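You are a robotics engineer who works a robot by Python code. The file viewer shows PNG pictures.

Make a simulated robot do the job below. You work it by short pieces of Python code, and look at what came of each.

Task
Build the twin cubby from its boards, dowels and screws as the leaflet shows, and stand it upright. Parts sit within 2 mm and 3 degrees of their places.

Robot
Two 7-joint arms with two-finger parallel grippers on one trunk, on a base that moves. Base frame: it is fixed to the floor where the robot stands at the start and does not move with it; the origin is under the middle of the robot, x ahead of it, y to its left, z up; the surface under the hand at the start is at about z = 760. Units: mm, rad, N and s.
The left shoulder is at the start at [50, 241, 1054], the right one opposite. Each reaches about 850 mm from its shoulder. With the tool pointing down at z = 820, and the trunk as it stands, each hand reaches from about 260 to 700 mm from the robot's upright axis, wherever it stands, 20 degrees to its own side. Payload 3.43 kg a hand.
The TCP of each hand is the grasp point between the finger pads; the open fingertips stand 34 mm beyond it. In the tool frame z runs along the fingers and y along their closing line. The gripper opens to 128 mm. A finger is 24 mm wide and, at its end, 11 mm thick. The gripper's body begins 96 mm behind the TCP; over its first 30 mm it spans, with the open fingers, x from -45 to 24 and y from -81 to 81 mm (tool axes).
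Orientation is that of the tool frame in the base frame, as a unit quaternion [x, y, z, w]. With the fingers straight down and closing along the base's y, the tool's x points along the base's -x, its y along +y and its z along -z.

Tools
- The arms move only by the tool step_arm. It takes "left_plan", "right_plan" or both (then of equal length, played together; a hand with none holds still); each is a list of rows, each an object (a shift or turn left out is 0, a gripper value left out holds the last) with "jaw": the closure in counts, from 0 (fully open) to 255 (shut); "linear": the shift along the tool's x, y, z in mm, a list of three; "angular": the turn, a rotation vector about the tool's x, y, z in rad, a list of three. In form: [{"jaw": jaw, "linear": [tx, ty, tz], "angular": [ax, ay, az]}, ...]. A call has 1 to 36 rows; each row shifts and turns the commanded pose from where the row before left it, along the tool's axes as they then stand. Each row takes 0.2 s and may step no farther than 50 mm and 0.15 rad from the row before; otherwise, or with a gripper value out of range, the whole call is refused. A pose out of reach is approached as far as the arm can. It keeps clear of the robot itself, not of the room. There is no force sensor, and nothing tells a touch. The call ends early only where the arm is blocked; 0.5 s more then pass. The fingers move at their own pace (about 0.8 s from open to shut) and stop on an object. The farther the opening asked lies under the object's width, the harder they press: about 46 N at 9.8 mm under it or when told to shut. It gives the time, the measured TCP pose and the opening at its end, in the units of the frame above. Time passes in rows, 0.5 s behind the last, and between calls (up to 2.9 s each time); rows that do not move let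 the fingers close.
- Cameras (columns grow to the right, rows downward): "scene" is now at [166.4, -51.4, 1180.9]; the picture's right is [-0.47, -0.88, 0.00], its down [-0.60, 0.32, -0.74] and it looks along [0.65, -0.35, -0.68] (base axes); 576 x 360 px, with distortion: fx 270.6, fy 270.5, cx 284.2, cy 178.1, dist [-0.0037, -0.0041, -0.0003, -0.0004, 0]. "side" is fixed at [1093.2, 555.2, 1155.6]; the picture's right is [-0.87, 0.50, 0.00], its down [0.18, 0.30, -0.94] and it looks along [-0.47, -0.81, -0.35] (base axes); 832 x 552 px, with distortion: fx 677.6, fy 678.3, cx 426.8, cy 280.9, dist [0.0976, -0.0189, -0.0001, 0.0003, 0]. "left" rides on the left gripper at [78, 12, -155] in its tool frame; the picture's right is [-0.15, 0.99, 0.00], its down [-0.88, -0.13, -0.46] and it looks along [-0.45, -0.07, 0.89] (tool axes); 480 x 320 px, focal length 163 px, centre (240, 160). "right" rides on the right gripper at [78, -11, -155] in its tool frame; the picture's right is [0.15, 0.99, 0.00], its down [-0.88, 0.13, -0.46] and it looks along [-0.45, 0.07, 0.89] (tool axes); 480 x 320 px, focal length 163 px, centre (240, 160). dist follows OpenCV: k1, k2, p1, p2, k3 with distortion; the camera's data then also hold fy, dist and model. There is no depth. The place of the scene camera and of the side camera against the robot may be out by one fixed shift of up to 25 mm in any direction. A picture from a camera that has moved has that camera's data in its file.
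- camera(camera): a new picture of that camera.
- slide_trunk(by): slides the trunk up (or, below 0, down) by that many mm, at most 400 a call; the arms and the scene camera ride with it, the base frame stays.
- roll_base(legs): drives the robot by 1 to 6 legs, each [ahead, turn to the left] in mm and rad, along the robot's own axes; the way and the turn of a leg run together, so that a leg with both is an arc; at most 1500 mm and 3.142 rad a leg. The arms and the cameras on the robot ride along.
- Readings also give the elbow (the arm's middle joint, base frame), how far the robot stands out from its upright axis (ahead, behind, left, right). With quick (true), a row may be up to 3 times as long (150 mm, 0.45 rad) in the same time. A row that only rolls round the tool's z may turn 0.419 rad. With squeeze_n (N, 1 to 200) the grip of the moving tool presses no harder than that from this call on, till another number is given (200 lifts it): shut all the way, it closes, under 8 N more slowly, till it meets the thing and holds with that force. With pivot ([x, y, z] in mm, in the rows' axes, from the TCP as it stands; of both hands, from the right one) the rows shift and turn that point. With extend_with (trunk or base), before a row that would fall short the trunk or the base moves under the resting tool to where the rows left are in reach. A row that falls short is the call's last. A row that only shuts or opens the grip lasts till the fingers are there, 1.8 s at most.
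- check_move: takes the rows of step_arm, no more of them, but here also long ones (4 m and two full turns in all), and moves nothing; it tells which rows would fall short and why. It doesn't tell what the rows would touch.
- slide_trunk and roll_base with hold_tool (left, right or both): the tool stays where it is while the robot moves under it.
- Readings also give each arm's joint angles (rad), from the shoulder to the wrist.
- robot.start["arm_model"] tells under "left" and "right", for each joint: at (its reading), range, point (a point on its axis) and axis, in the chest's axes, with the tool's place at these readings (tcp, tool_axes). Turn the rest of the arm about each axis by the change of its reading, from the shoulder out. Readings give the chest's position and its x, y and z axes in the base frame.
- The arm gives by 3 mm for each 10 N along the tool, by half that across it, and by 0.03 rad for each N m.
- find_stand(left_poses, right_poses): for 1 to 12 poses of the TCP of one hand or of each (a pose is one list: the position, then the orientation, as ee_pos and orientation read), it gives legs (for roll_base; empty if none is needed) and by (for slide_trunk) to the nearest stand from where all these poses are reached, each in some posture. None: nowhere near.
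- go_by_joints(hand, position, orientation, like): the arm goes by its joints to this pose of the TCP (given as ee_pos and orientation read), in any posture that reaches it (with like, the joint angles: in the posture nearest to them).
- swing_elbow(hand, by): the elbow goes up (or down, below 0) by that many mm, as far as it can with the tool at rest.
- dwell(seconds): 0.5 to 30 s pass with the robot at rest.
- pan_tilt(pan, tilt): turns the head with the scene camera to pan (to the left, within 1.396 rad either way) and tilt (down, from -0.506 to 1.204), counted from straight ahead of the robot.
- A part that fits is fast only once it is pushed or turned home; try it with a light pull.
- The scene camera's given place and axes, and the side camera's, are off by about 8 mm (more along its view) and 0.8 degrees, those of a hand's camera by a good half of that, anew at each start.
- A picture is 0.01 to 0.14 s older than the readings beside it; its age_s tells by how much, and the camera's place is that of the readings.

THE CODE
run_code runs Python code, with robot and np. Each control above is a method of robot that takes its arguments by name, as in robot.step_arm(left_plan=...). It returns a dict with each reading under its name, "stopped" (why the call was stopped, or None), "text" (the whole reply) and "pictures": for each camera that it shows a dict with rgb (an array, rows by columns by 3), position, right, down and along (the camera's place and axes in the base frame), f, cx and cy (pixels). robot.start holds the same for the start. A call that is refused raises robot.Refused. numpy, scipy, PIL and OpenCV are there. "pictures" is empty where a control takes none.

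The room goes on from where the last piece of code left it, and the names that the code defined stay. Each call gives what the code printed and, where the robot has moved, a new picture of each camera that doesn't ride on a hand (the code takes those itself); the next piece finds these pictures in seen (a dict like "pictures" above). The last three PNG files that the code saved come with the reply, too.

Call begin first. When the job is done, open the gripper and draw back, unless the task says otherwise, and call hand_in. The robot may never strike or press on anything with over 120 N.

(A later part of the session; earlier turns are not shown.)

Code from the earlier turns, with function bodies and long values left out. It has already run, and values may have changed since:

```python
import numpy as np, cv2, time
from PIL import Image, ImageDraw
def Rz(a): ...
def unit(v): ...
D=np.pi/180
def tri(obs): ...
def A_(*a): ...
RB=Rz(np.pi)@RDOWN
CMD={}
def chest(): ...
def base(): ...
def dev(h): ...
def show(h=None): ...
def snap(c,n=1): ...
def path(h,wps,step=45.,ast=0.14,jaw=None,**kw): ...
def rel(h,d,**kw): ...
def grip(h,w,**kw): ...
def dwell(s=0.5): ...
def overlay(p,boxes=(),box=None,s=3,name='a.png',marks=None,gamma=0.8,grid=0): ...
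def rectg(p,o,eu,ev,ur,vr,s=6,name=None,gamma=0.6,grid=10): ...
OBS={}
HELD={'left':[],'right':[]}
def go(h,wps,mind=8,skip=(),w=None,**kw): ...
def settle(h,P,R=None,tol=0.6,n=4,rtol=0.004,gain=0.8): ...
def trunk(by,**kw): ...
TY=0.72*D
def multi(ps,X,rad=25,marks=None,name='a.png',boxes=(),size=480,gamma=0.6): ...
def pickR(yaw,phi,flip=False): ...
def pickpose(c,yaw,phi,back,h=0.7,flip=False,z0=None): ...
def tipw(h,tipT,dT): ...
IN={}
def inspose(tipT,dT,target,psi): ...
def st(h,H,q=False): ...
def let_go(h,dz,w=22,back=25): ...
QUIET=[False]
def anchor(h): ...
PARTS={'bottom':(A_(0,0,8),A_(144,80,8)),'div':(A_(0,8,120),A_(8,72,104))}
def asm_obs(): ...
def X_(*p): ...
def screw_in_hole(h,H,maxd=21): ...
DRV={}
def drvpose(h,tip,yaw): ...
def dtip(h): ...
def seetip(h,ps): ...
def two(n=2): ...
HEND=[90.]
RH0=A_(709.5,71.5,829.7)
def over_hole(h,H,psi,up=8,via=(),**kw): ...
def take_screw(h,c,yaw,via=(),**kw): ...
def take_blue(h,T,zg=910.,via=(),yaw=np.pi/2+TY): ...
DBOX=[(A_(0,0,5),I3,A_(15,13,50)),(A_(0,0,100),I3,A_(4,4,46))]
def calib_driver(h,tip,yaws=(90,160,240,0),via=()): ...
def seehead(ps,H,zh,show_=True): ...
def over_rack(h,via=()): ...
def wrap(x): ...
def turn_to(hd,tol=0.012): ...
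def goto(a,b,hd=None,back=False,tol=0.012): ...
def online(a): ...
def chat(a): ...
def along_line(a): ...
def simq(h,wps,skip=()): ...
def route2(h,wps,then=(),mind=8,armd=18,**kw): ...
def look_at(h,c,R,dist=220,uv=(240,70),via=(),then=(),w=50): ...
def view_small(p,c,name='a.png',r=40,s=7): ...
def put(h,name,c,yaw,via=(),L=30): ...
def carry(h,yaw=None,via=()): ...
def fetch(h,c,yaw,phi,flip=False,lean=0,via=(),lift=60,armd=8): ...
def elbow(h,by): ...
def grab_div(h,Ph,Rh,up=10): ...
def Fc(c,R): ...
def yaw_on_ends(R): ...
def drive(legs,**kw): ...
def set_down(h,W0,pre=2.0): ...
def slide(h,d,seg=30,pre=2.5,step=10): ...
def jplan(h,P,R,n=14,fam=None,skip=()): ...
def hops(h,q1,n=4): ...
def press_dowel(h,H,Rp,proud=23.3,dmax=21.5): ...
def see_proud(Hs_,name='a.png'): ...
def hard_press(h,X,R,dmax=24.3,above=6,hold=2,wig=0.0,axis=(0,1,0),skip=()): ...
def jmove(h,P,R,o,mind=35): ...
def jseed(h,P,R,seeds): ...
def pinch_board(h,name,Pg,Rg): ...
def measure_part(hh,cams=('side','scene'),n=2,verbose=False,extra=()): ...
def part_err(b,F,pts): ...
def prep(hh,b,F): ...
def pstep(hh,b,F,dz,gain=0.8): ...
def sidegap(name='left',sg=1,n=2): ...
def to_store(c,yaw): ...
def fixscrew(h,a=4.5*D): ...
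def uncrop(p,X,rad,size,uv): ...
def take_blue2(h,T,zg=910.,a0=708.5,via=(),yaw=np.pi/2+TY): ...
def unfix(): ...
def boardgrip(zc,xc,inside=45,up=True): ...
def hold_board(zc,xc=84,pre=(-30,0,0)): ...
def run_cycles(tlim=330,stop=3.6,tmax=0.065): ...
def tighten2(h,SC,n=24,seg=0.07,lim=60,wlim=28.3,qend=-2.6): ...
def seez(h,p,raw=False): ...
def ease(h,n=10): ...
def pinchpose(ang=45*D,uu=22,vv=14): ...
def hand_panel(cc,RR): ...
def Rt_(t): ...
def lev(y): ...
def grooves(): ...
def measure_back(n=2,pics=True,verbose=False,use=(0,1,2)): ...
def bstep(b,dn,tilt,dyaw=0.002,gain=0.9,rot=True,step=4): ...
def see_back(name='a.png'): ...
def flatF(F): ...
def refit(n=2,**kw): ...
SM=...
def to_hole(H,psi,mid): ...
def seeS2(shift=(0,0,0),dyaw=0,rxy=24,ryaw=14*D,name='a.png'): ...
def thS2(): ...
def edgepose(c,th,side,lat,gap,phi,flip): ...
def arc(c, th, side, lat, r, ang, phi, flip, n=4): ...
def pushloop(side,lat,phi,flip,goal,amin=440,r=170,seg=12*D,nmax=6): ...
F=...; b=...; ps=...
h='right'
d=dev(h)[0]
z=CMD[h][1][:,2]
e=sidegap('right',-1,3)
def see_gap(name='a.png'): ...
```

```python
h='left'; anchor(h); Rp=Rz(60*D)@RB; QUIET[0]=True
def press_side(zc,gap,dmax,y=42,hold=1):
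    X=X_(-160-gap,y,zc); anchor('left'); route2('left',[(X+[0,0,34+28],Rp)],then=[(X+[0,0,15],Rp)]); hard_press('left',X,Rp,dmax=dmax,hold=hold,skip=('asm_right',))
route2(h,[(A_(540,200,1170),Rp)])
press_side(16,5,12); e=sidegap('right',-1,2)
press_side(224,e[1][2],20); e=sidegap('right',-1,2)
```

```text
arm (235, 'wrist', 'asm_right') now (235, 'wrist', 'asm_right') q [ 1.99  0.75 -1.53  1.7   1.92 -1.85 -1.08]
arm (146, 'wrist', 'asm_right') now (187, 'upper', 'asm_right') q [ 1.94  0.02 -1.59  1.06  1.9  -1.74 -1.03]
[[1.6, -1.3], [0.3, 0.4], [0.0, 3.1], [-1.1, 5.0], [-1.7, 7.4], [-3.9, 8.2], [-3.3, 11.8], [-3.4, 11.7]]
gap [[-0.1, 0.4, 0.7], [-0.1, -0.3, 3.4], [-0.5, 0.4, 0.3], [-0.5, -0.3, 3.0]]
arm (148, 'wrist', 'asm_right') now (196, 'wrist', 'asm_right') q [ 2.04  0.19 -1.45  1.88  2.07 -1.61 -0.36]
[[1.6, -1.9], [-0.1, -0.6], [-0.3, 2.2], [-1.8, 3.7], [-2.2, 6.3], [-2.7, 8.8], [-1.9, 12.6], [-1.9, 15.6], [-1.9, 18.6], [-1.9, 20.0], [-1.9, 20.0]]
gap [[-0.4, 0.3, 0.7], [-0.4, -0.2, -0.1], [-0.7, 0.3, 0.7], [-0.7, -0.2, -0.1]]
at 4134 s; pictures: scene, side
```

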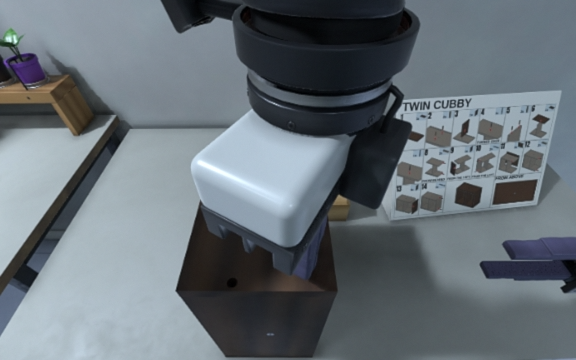

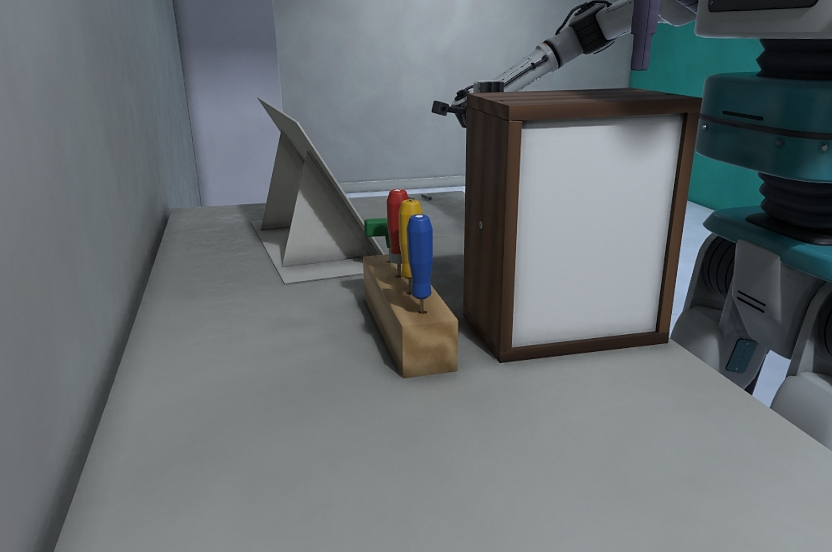

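```python
h='left'
press_side(14,0.7,20); e=sidegap('right',-1,3); QUIET[0]=False
anchor(h); route2(h,[(A_(560,150,1180),Rp),(A_(480,330,1150),Rz(90*D)@RB)])
e=sidegap('right',-1,3); see_gap()
pr=snap('right',3); overlay(pr,s=2.5,name='b.png',gamma=0.6)
```

```text
arm (146, 'wrist', 'asm_right') now (189, 'upper', 'asm_right') q [ 1.91  0.04 -1.57  1.07  1.87 -1.74 -1.04]
[[1.8, 1.0], [0.3, 2.5], [0.3, 5.5], [0.2, 8.4], [-0.4, 10.8], [-0.4, 13.8], [-0.4, 16.8], [-0.4, 19.8], [-0.4, 19.8]]
gap [[-0.2, 0.7, -0.1], [-0.2, -0.3, -0.1], [-0.8, 0.7, -0.1], [-0.8, -0.3, -0.1]]
arm (201, 'wrist', 'asm_right') now (243, 'upper', 'asm_right') q [ 2.06  1.2  -1.6   1.94  1.9  -1.9  -0.78]
gap [[-0.2, 0.5, -0.0], [-0.2, -0.4, -0.1], [-0.7, 0.5, -0.0], [-0.7, -0.4, -0.1]]
at 4145 s; pictures: scene, side, a.png, b.png
```

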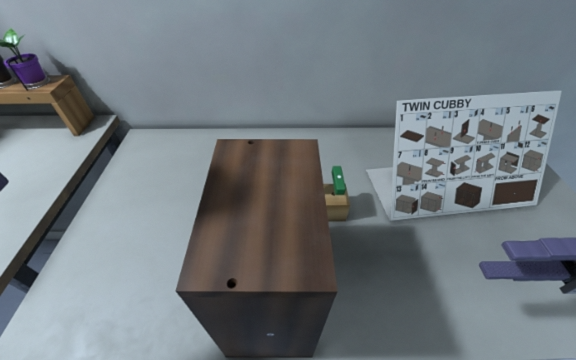

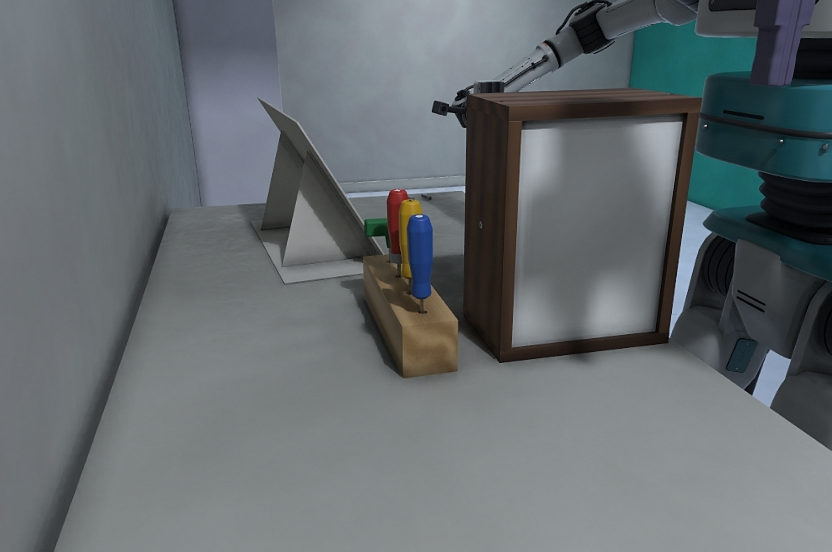

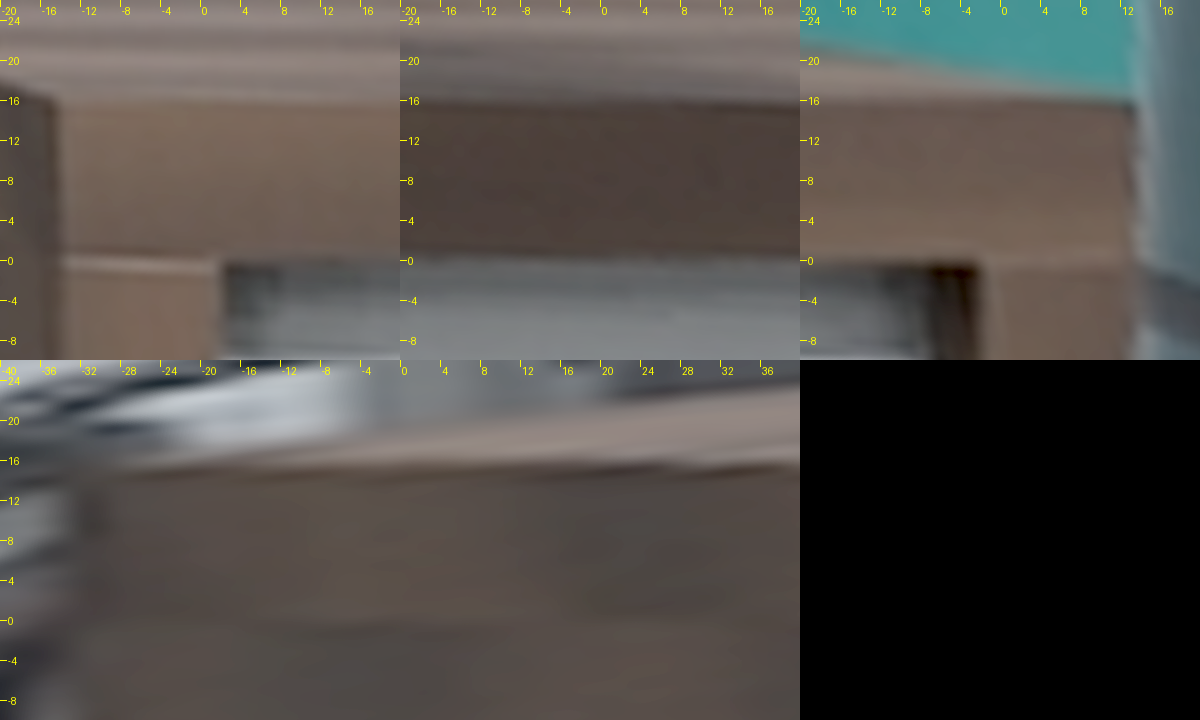

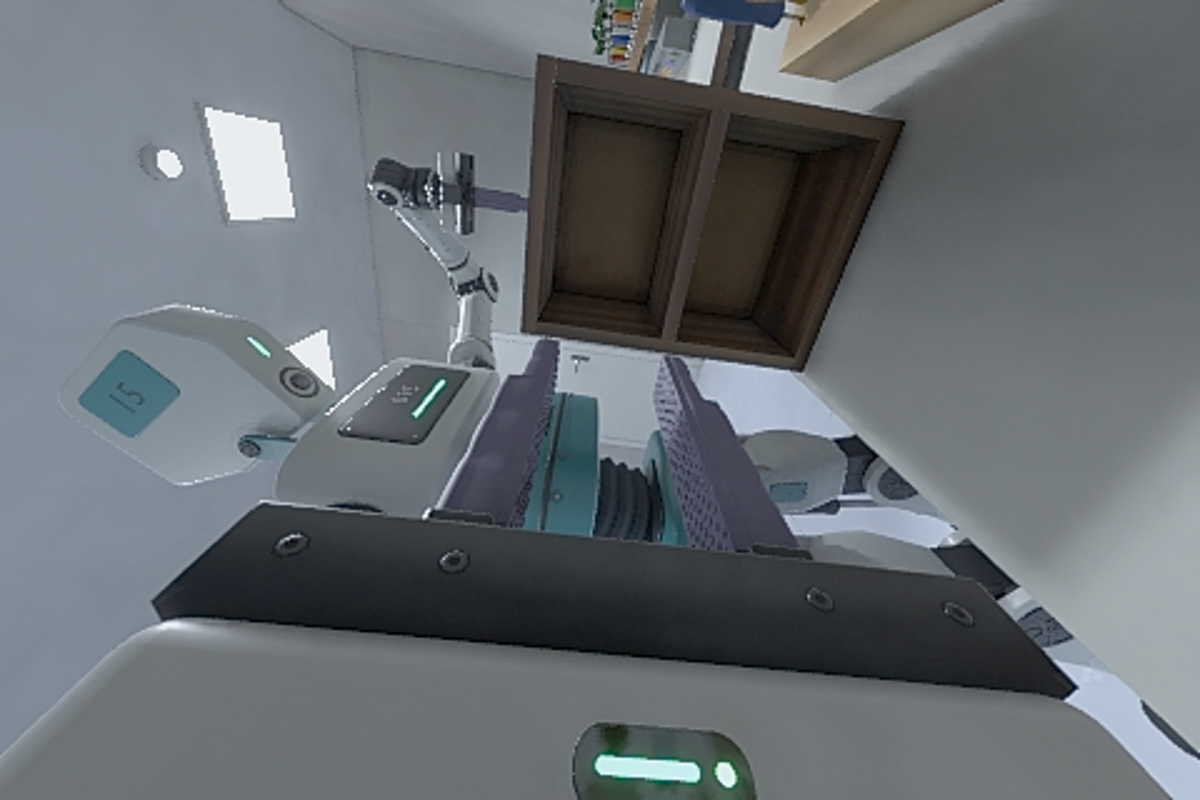

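```python
PARTS['right']=(A_(-152,0,120),A_(8,80,120)); ps=refit(2)
h='right'; anchor(h); c,yaw=SM['s5']; P,R=pickpose(c,yaw,50*D,15,flip=True)
route2(h,[(A_(470,-420,950),Rz(30*D)@RB),(A_(470,-650,900),pickR(-81*D,15*D,True))],then=[(P+[0,0,70],R),(P+[0,0,5],R)])
OBS.pop('s5',None); w=take_screw(h,c,yaw); assert 4.5<w<8
def to_hole(H,psi,mid,rad=35):
    h='right'; anchor(h); tipT,dT,L=IN[h]; P,R=inspose(tipT,dT,H,psi)
    route2(h,[(A_(460,-650,900),pickR(-81*D,15*D,True)),(A_(480,-420,950),Rz(30*D)@RB)])
    if chest()[0][2]<1200: trunk(1222-chest()[0][2])
    P,R=over_hole(h,H,psi,up=5,via=[(mid,R)]); show(h); st(h,H)
    ps=[snap('side',3),snap('scene',3)]; t,d=tipw(h,*IN[h][:2])
    multi(ps,H+[0,0,L*0.45],rad,marks=[H,t,t-d*L/2,t-d*L],name='a.png',size=700); return ps
H=X_(-160,-25,8); ps=to_hole(H,85*D,A_(520,-270,1175))
```

```text
fitasm n [409, 279] med 0.12 inl 0.99 dx [0.  0.  0.1]
centre [495.3  18.6 919.5] yaw -0.04
dev jump right [0. 0. 0.] [2.4 6.3 1.4] rows 21
arm (103, 'wrist', 'table') now (266, 'wrist', 'table') q [ 0.64  1.54 -0.9   1.52 -1.86  1.27 -1.69]
picked w 5.6 5.6 tipT [-16.4   0.   61.3] [-0.64 -0.    0.77]
arm (209, 'wrist', 'table') now (270, 'upper', 'asm_right') q [ 0.86  1.39 -0.91  1.95 -1.7   1.58 -0.01]
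right p [ 605.4   17.4 1141.6] x [0.07 0.76 0.65] z [ 0.06  0.64 -0.76] w 5.6 q [ 1.37  0.4  -0.96  1.55 -1.51  1.44 -0.39] elb [ 437. -351. 1176.] dev [ 1.8  0.9 -0. ] [ 3. -6.  2.]mrad
tip-H [0.7 0.9 4.8] dev [ 1.8  0.9 -0. ] [ 3. -6.  2.] w 5.6
at 4169 s; pictures: scene, side, a.png
```

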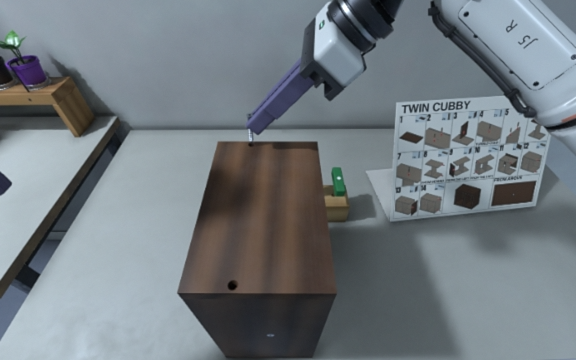

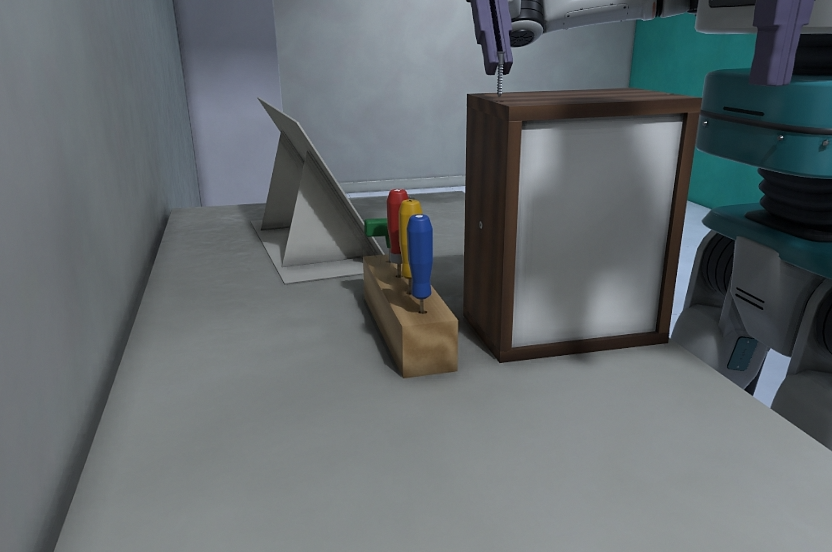

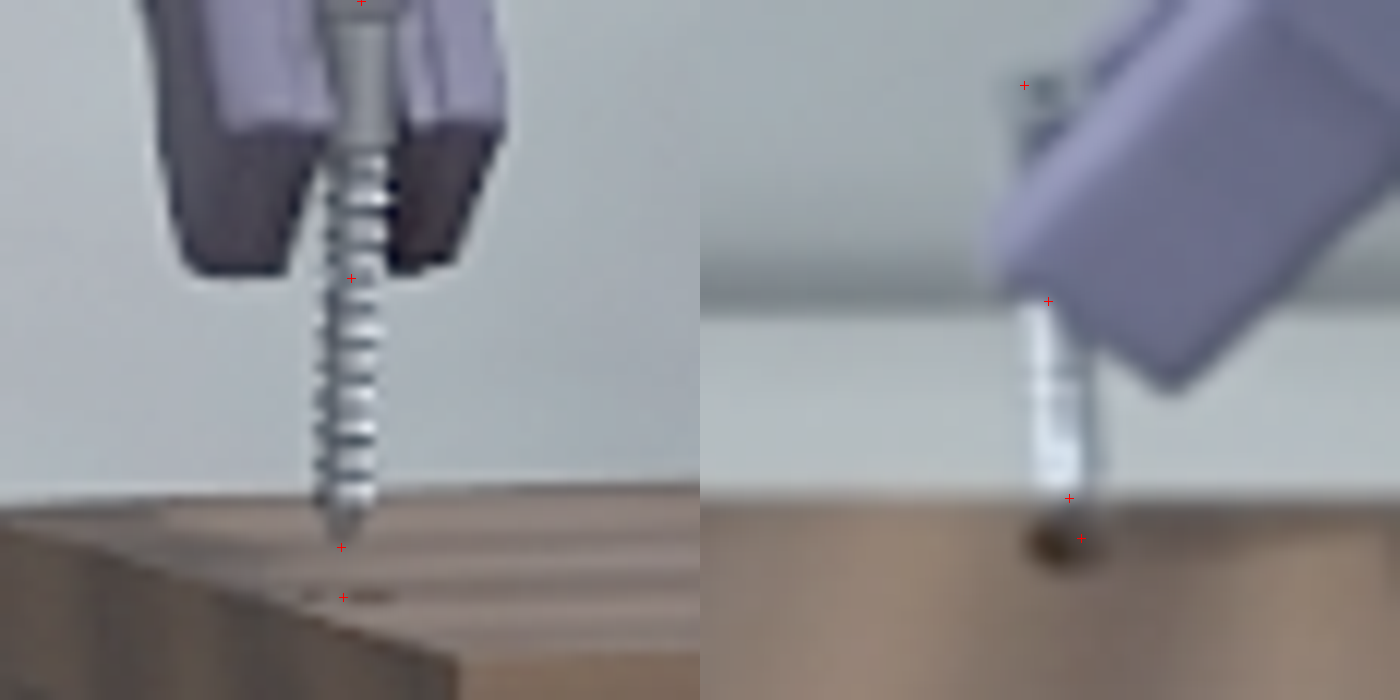

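```python
h='right'; e,dz=screw_in_hole(h,H+A_(0,0.7,0))
ps=[snap('side',2),snap('scene',2)]; multi(ps,H+[0,0,15],30,marks=[H,H+[0,0,31]],name='a.png',size=500)
```

```text
[[-1.1, 0.5, 0.2, -0.8], [0.3, -0.1, -0.6, 0.6], [-0.4, 1.9, -2.1, 1.3], [-1.0, -0.8, -6.4, -0.8], [-0.5, -0.2, -7.9, 0.0], [-0.8, 0.4, -10.2, -0.2], [-0.0, 0.4, -11.7, 0.5], [-1.3, -0.4, -14.7, -0.3], [1.0, -2.2, -17.0, -0.4], [-1.3, -1.6, -19.0, -0.2], [-1.5, -1.5, -19.3, 1.7], [-1.4, -1.5, -19.3, 3.8]]
at 4176 s; pictures: scene, side, a.png
```

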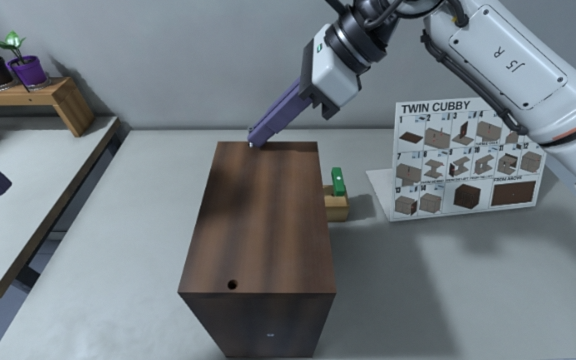

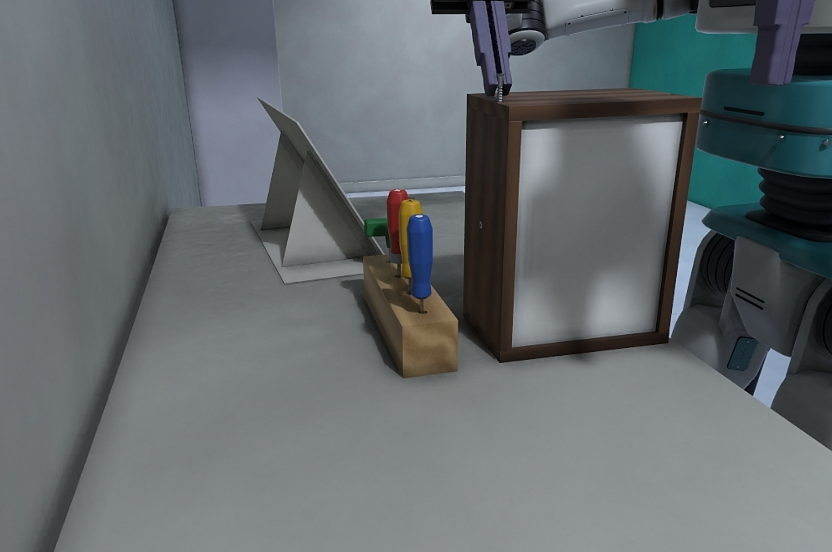

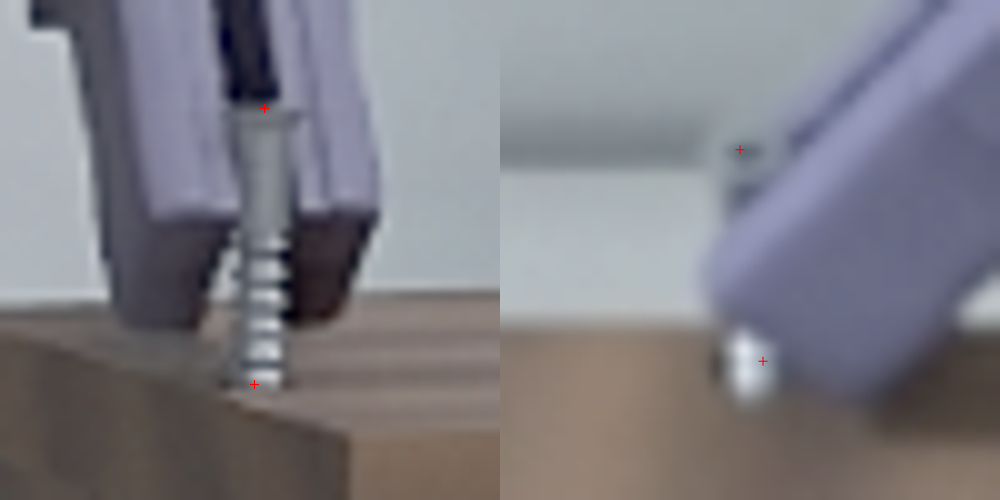

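```python
h='right'; rel(h,(0,0,3),step=2); grip(h,9); dwell(0.5); let_go(h,0); anchor(h); rel(h,(0,-40,15)); anchor(h)
OBS['screwF']=(H+[0,0,15.5],np.eye(3),A_(5,5,15.5))
c,yaw=SM['s6']; P,R=pickpose(c,yaw,50*D,15,flip=True)
route2(h,[(A_(520,-270,1175),CMD[h][1]),(A_(480,-420,950),Rz(30*D)@RB),(A_(470,-650,900),pickR(-81*D,15*D,True))],then=[(P+[0,0,70],R),(P+[0,0,5],R)])
OBS.pop('s6',None); w=take_screw(h,c,yaw); assert 4.5<w<8
ps=refit(1); H=X_(-160,-25,232); ps=to_hole(H,100*D,A_(470,-270,1175))
```

```text
arm (103, 'wrist', 'table') now (268, 'wrist', 'table') q [ 0.7   1.54 -0.97  1.5  -1.85  1.25 -1.7 ]
dev jump right [-0.3  0.6  5.8] [-3.  -1.4  0.4] rows 4
picked w 5.0 5.0 tipT [-16.1   0.   63.2] [-0.63  0.    0.77]
fitasm n [411, 278] med 0.13 inl 0.99 dx [0.  0.1 0.1]
centre [495.3  18.7 919.5] yaw -0.01
arm (206, 'wrist', 'table') now (268, 'upper', 'asm_right') q [ 0.85  1.4  -0.9   1.95 -1.7   1.58 -0.02]
right p [ 388.2   17.2 1143.5] x [-0.13  0.76  0.63] z [-0.11  0.62 -0.77] w 5.0 q [ 1.37  0.55 -0.97  2.23 -1.35  1.38 -0.08] elb [ 418. -395. 1179.] dev [2.5 1.6 1.6] [3. 4. 6.]mrad
tip-H [0.  0.7 4.9] dev [2.5 1.6 1.6] [3. 4. 6.] w 5.0
at 4205 s; pictures: scene, side, a.png
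```

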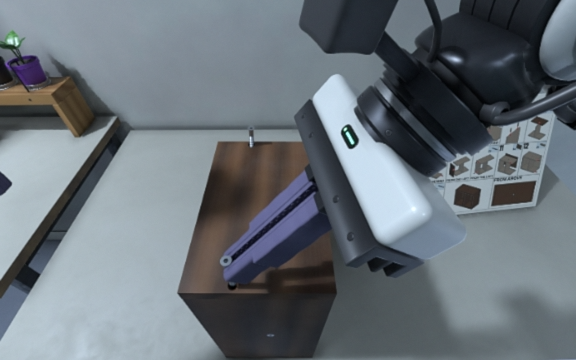

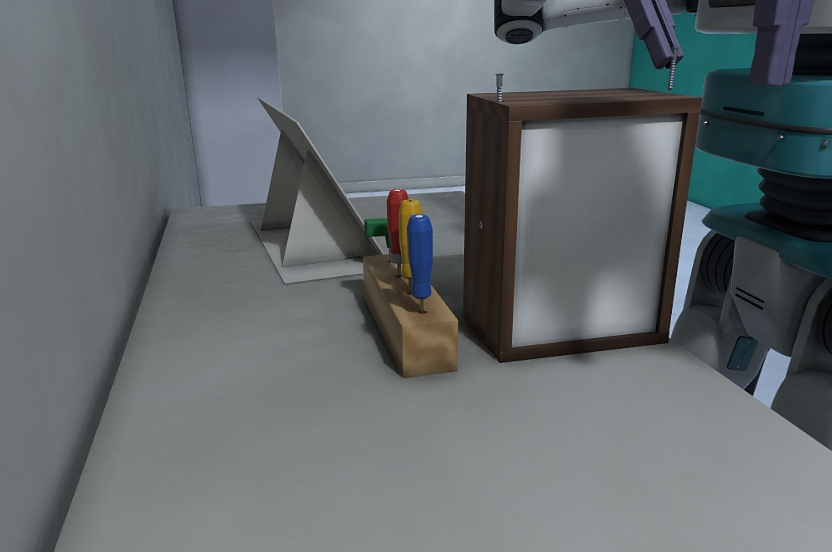

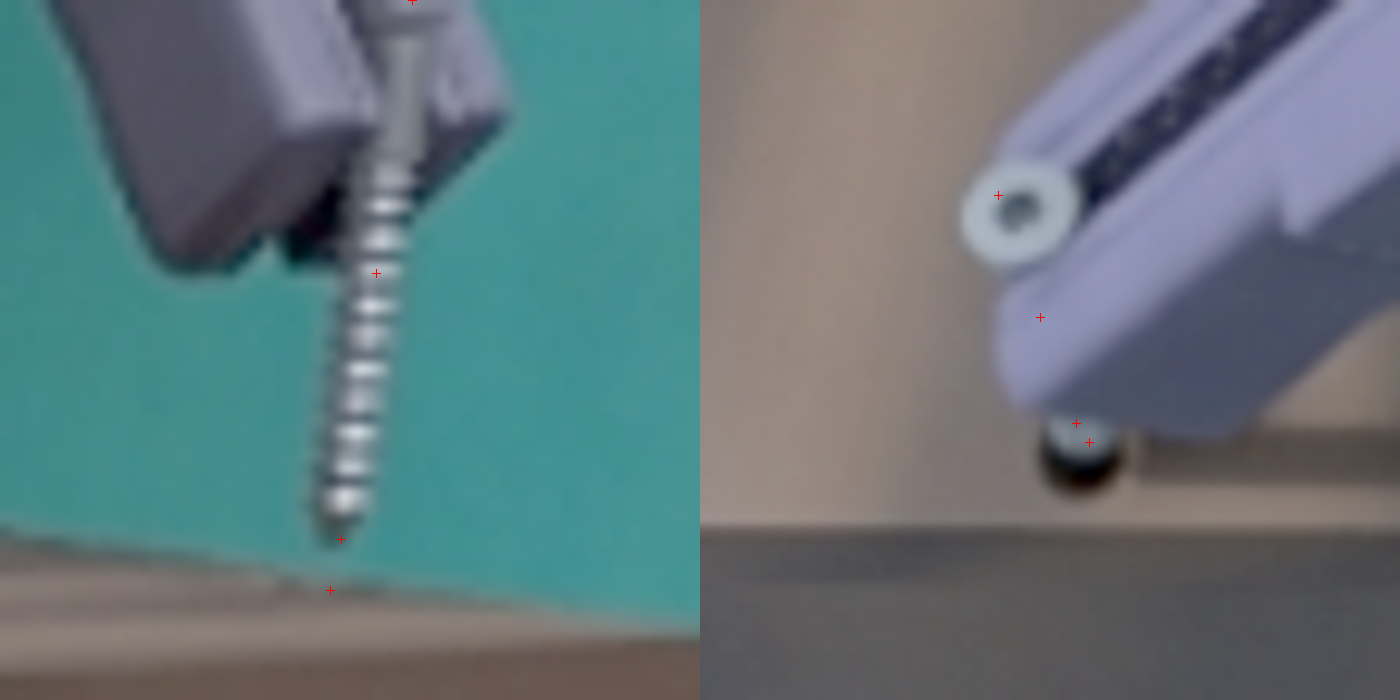

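```python
h='right'; e,dz=screw_in_hole(h,H+A_(0.2,0.9,0))
ps=[snap('side',2),snap('scene',2)]; multi(ps,H+[0,0,15],30,marks=[H,H+[0,0,31]],name='a.png',size=500)
```

```text
[[-0.1, -0.2, -0.5, 0.9], [0.1, -0.3, -3.2, 0.4], [-0.3, 0.1, -4.4, 1.4], [1.1, -0.2, -7.3, 0.7], [-0.5, 0.2, -11.4, -1.2], [0.3, -0.7, -11.5, 1.0], [-0.6, -0.7, -13.1, 1.6], [-0.2, -0.2, -14.9, 1.9], [-0.9, -0.8, -18.3, 0.8], [-0.7, -0.8, -18.7, 2.5], [-0.7, 0.4, -18.1, 5.1]]
at 4212 s; pictures: scene, side, a.png
```

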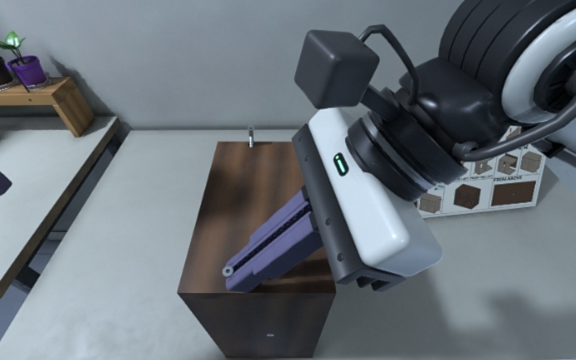

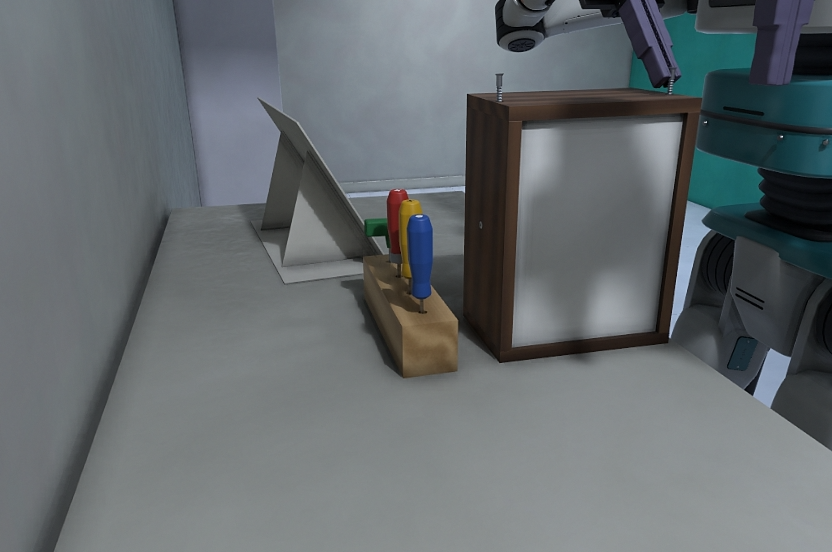

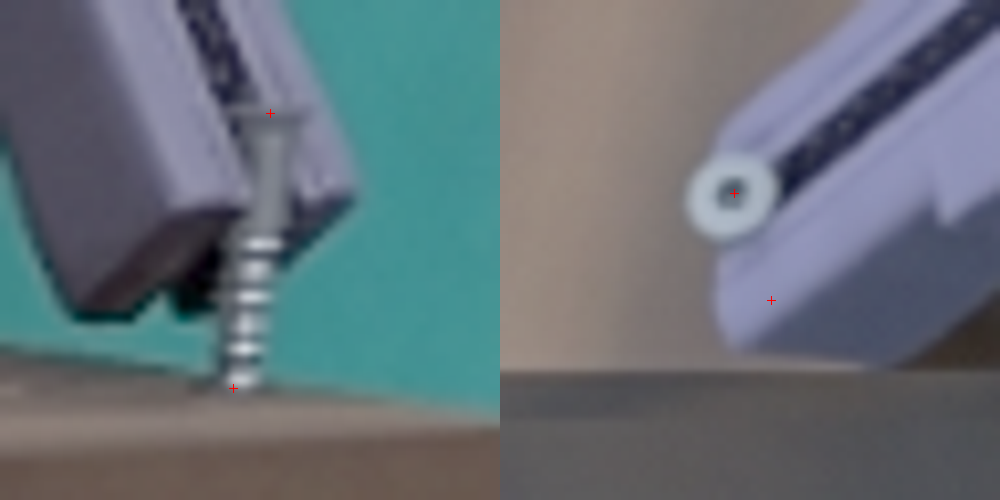

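```python
h='right'; rel(h,(0,0,4),step=2); grip(h,9); dwell(0.5); let_go(h,0); anchor(h); rel(h,(0,-40,15)); anchor(h)
OBS['screwN']=(H+[0,0,15.5],np.eye(3),A_(5,5,15.5)); grip(h,50)
Ph,Rh=boardgrip(8,-84); P1=Ph-Rh[:,2]*150+[-150,0,0]
route2(h,[(A_(420,-180,1160),CMD[h][1]),(P1,Rh)],then=[(P1+[70,0,0],Rh)])
drive([[175-base()[0],0]]); ps=refit(2)
h='left'; anchor(h); grip(h,60); RL=Rz(np.pi/2+TY)@RB
route2(h,[(A_(680,260,1100),RL),(A_(715,170,1040),RL)],mind=15); dwell(0.5)
pl=snap('left',2); sd=snap('side',3); X0=A_(712,74,920)
multi([sd,pl],X0,80,marks=[A_(712,74,955),RH0],name='a.png',size=700); show()
```

```text
arm (194, 'wrist', 'table') now (196, 'wrist', 'table') q [ 0.27  1.16 -0.7   1.79 -0.36  1.11 -1.87]
base [173.24  -5.58  -0.  ] 
fitasm n [384, 131] med 0.13 inl 0.95 dx [ 0.   0.1 -0. ]
centre [495.3  18.8 919.5] yaw -0.03
arm (137, 'wrist', 'asm_right') now (139, 'wrist', 'asm_right') q [ 1.77  0.53 -1.7   1.35  1.74 -1.58 -0.74]
left p [ 716.6  170.1 1040.8] x [-0.01  1.    0.  ] z [ 0.  0. -1.] w 60.5 q [ 1.77  0.53 -1.7   1.35  1.74 -1.58 -0.74] elb [ 497.  373. 1270.] dev [ 0.3  0.4 -0.1] [-3. -0. -0.]mrad
right p [ 531.8 -170.1 1004.4] x [0. 0. 1.] z [-0.  1. -0.] w 50.1 q [ 0.28  1.16 -0.7   1.8  -0.35  1.1  -1.86] elb [ 268. -528. 1091.] dev [-0.1 -0.   0.3] [0. 0. 0.]mrad
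t 4225.9 base [173.56  -5.59  -0.  ] chestz 1218.2 stopped None
at 4226 s; pictures: scene, side, a.png
```

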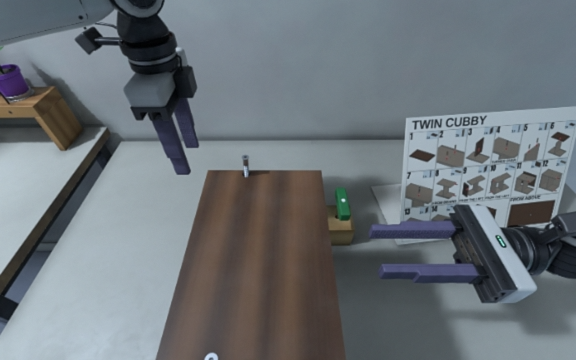

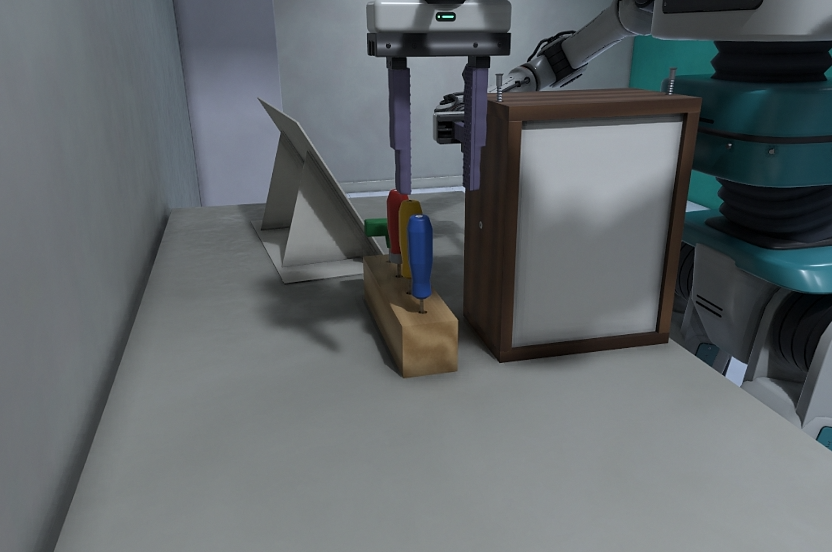

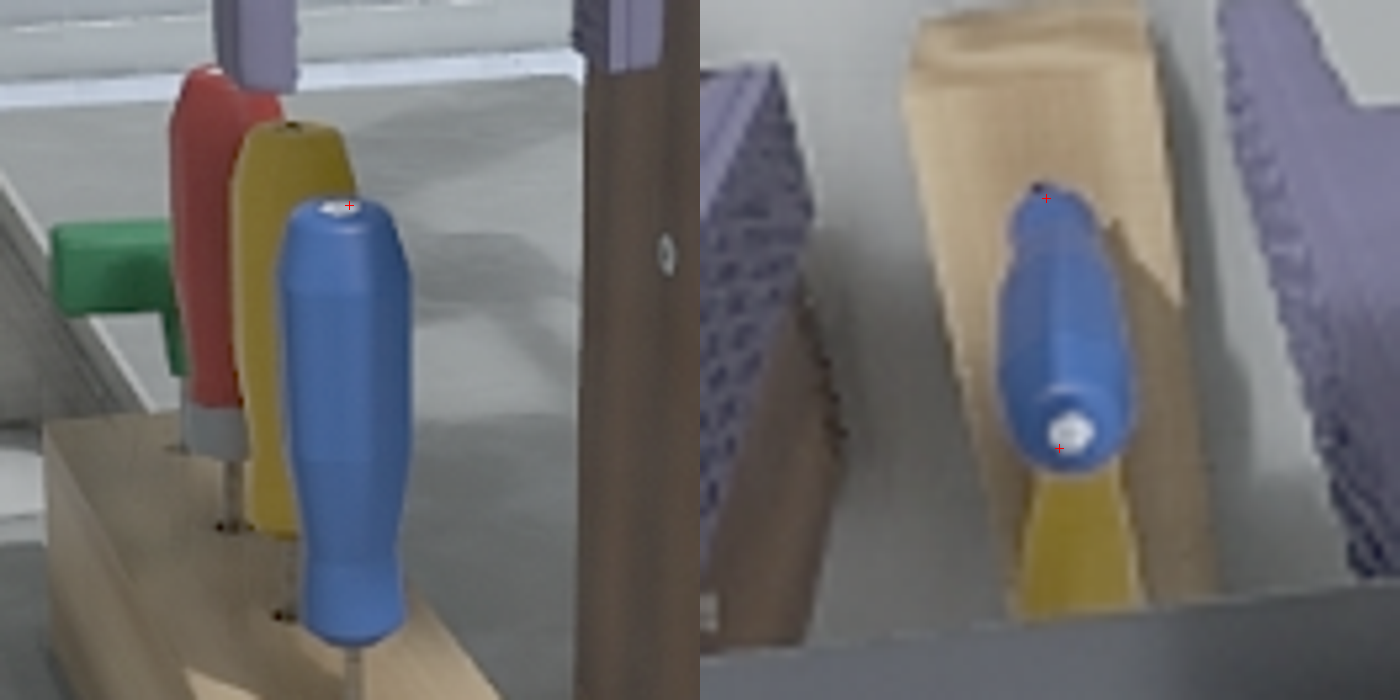

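```python
T,rs_=tri([(sd,uncrop(sd,X0,80,700,(339,208))),(pl,uncrop(pl,X0,80,700,(369,433)))]); print(T,rs_,T-RH0)
h='left'; anchor(h)
print('arm',simq(h,[(A_(712,76,1035),RL),(A_(712,74,910),RL)],skip=('blue',)))
P,R,up=take_blue(h,T)
anchor(h); path(h,[(CMD[h][0]+up*85,None)],step=15); HELD[h]=list(DBOX); DRV[h]=(A_(0,0,145),A_(0,0,1.)); anchor(h)
go(h,[(A_(725,150,1100),Rz(np.pi/2)@RB)],mind=6); anchor(h)
route2(h,[(A_(670,180,1262),Rz(np.pi/2)@RB)],mind=10)
hold_board(8,xc=-84); ps=refit(2); show()
```

```text
[714.83  77.82 955.56] [array([0.37, 0.04]), array([0.25, 0.04])] [  5.33   6.32 125.86]
arm (47, 'wrist', 'asm_right')
w 26.5 (array([ 0.28, -0.23,  0.  ]), array([-0.  , -0.01,  0.  ]))
dev jump left [0. 0. 0.] [-6.2 -1.6 -2.1] rows 4
arm (192, 'upper', 'asm_right') now (196, 'upper', 'asm_right') q [ 2.22  0.49 -1.73  1.24  2.06 -1.9  -0.78]
arm (86, 'wrist', 'asm_bottom') now (155, 'wrist', 'leaflet') q [ 0.43  0.98 -0.77  1.67 -0.48  1.09 -1.76]
w 16.0
fitasm n [389, 129] med 0.13 inl 0.99 dx [ 0.1 -0.1  0.2]
centre [495.4  18.6 919.5] yaw 0.07
left p [ 663.8  178.4 1259.5] x [-0.  1.  0.] z [ 0.01  0.   -1.  ] w 26.5 q [ 2.21  0.49 -1.73  1.24  2.06 -1.9  -0.78] elb [ 449.  367. 1390.] dev [ 0.   0.  -0.4] [0. 0. 0.]mrad
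right p [ 608.1  -16.3 1004.6] x [0. 0. 1.] z [-0.  1.  0.] w 16.0 q [ 0.61  0.7  -0.93  1.64 -0.65  0.87 -1.62] elb [ 374. -432. 1027.] dev [0. 0. 0.] [0. 0. 0.]mrad
t 4245.9 base [173.56  -5.59  -0.  ] chestz 1224.3 stopped None
at 4246 s; pictures: scene, side
```

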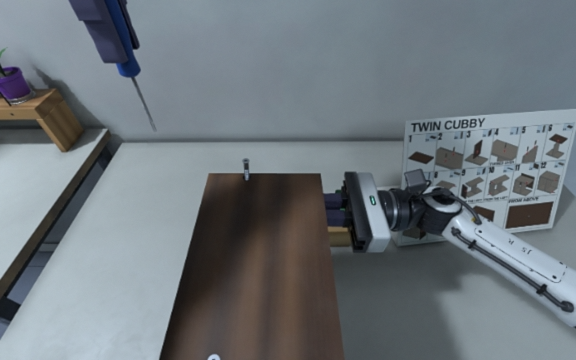

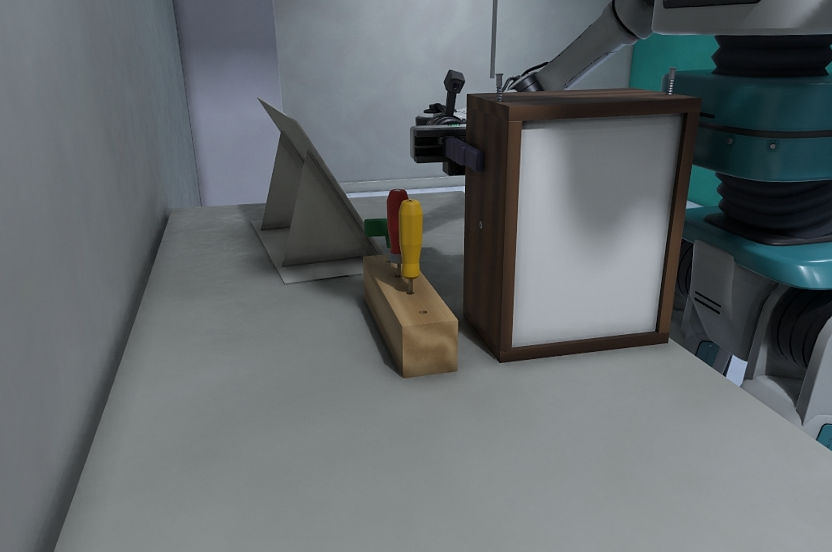

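```python
elbow('right',-50)
h='left'; anchor(h)
DP=calib_driver(h,A_(622,80,1106),yaws=(60,-30,130,220)); show(h)
out=[]
for z in (1094,1091,1088):
    rel(h,(0,0,z-dtip(h)[2]),step=5); p=snap('side',2); out.append((float(dtip(h)[2].round(1)),round(float(seez(h,p,True)),2)))
print(out); m=np.nanmean([o[1] for o in out]); DRV[h]=(DRV[h][0]-[0,0,m-HEND[0]],DRV[h][1]); print(DRV[h])
rel(h,(0,0,1118-dtip(h)[2]),step=8); anchor(h)
ps=refit(3); HF=X_(-160,-25,8); Xh=seehead(ps,HF,HF[2]+31)
p=ps[0]; t=dtip(h); u=unit(np.cross(t-p['position'],[0,0,1]))
I=[rectg(p,t,u,(0,0,1),(-12,12),(-8,8),s=24,gamma=0.8,grid=2),rectg(p,Xh,u,(0,0,1),(-12,12),(-8,8),s=24,gamma=0.8,grid=2)]
Image.fromarray(np.hstack(I)).save('a.png')
```

```text
elbow [ 346. -394.  982.] [ 0.41  0.53 -0.58  1.64 -0.99  1.05 -1.42] 
driver [ 0.51 -0.12  0.2   0.36  0.14 -0.2 ] res 0.35 [[-0.3, -0.3, -0.3, -0.4, 0.4, 0.3, 0.2, 0.3], [-0.2, -0.2, -0.3, -0.2, -0.4, -0.8, -0.6, -0.6], [0.9, 0.9, 1.0, 1.0, 0.4, 0.2, 0.3, 0.3], [0.1, 0.0, 0.0, 0.0, 0.0, -0.4, -0.1, -0.2]]
(array([  0.51,  -0.12, 145.  ]), array([0., 0., 1.]))
left p [ 623.6   80.5 1252.8] x [-0.77 -0.64  0.  ] z [ 0.  0. -1.] w 26.5 q [ 2.46  0.26 -2.07  1.33  2.44 -1.63  1.56] elb [ 421.  301. 1455.] dev [-2.3  1.8 -1.2] [ 0.  3. -4.]mrad
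[(1094.8, 85.66), (1089.8, 86.99), (1088.1, 87.29)]
(array([  0.51,  -0.12, 144.64]), array([0., 0., 1.]))
fitasm n [378, 144] med 0.11 inl 0.99 dx [ 0.  0. -0.]
centre [495.5  18.7 919.5] yaw 0.07
head [ 608.    41.5 1110.5] scene only [ 608.3   41.3 1110.5] off hole [ 0.5 -2.3 31. ]
at 4265 s; pictures: scene, side, b.png, a.png
```

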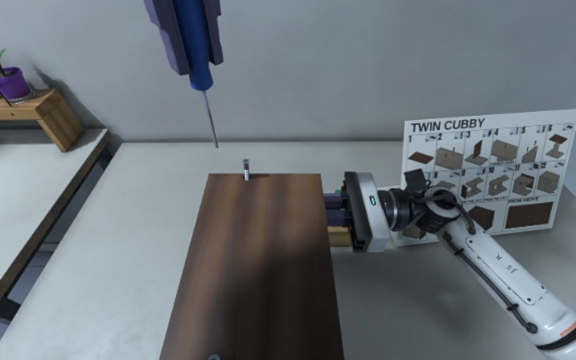

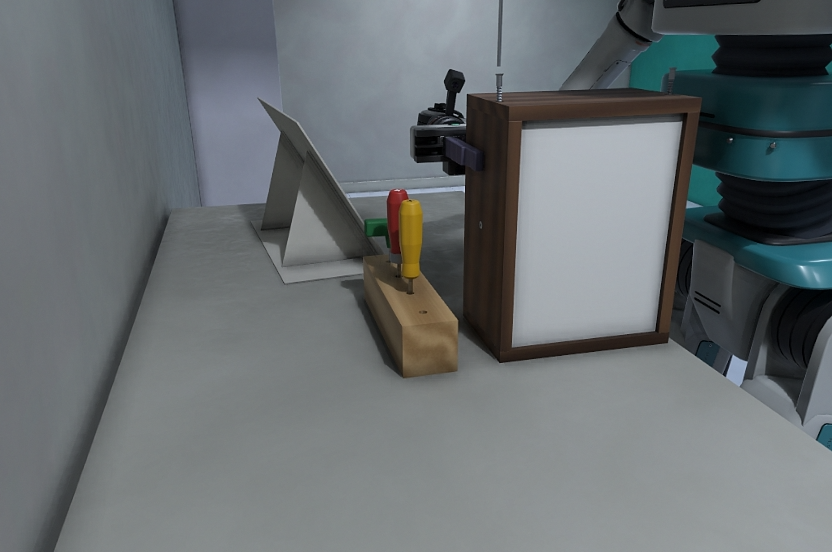

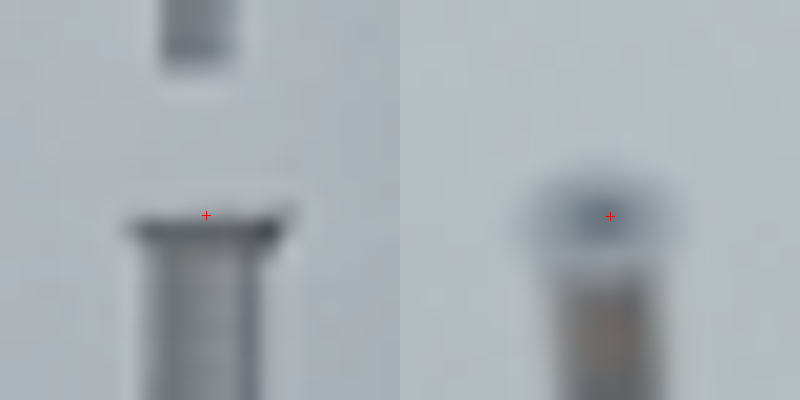

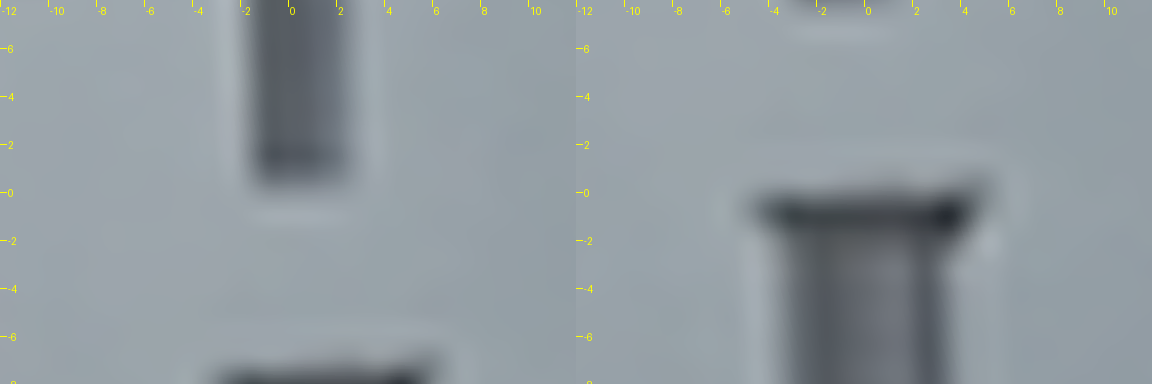

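```python
import inspect
show(); print(OBS.keys()); print(HF, DRV, HELD.keys(), HEND)
```

```text
left p [ 623.9   81.2 1265.2] x [-0.77 -0.64  0.  ] z [ 0.  0. -1.] w 26.5 q [ 2.47  0.26 -2.06  1.29  2.44 -1.67  1.55] elb [ 419.  295. 1458.] dev [0. 0. 0.] [0. 0. 0.]mrad
right p [ 608.2  -16.3 1004.9] x [0. 0. 1.] z [-0.  1.  0.] w 16.0 q [ 0.41  0.53 -0.58  1.64 -0.99  1.05 -1.42] elb [ 344. -394.  981.] dev [0.1 0.  0.3] [2. 0. 0.]mrad
t 4265.4 base [173.56  -5.59  -0.  ] chestz 1224.3 stopped None
dict_keys(['table', 'wall', 'rack', 'yellow', 'red', 'green', 'leaflet', 'leafstand', 'bench', 'leafbase', 'screwF', 'screwN', 'asm_bottom', 'asm_div', 'asm_top', 'asm_left', 'asm_back', 'asm_right'])
[ 607.46   43.8  1079.5 ] {'left': (array([  0.51,  -0.12, 144.64]), array([0., 0., 1.]))} dict_keys(['left', 'right']) [86.28650438785553]
at 4265 s; pictures: none, as the robot has not moved
```

```python
h='left'; OBS.pop('screwF'); anchor(h)
SC=dict(xy=A_(608.1,41.6),zh=1110.5,H=HF,pitch=3.0); log=[]
P,R=drvpose(h,A_(*SC['xy'],SC['zh']+8),262*D)
route2(h,[(P,R)],mind=5); settle(h,P,R); anchor(h); show()
ps=two(2); print(dtip(h), seetip(h,ps))
multi(ps,A_(*SC['xy'],SC['zh']),22,name='a.png',size=400,marks=[A_(*SC['xy'],SC['zh']),dtip(h)])
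```

```text
arm (196, 'upper', 'asm_right') now (196, 'upper', 'asm_right') q [ 2.49  0.18 -2.05  1.3   2.49 -1.63  2.36]
left p [ 608.2   41.9 1264.1] x [-0.13 -0.99 -0.  ] z [ 0.01  0.   -1.  ] w 26.5 q [ 2.49  0.18 -2.05  1.3   2.48 -1.63  2.36] elb [ 416.  274. 1464.] dev [0. 0. 0.] [0. 0. 0.]mrad
right p [ 608.1  -16.5 1004.8] x [-0.  0.  1.] z [-0.  1. -0.] w 16.0 q [ 0.41  0.53 -0.58  1.64 -0.99  1.05 -1.42] elb [ 344. -394.  981.] dev [ 0.1 -0.2  0.2] [ 1. -1. -1.]mrad
t 4269.6 base [173.65  -5.56  -0.  ] chestz 1224.4 stopped None
[ 609.5    41.48 1119.47] [ 609.79   41.21 1119.47]
at 4270 s; pictures: scene, side, a.png
```

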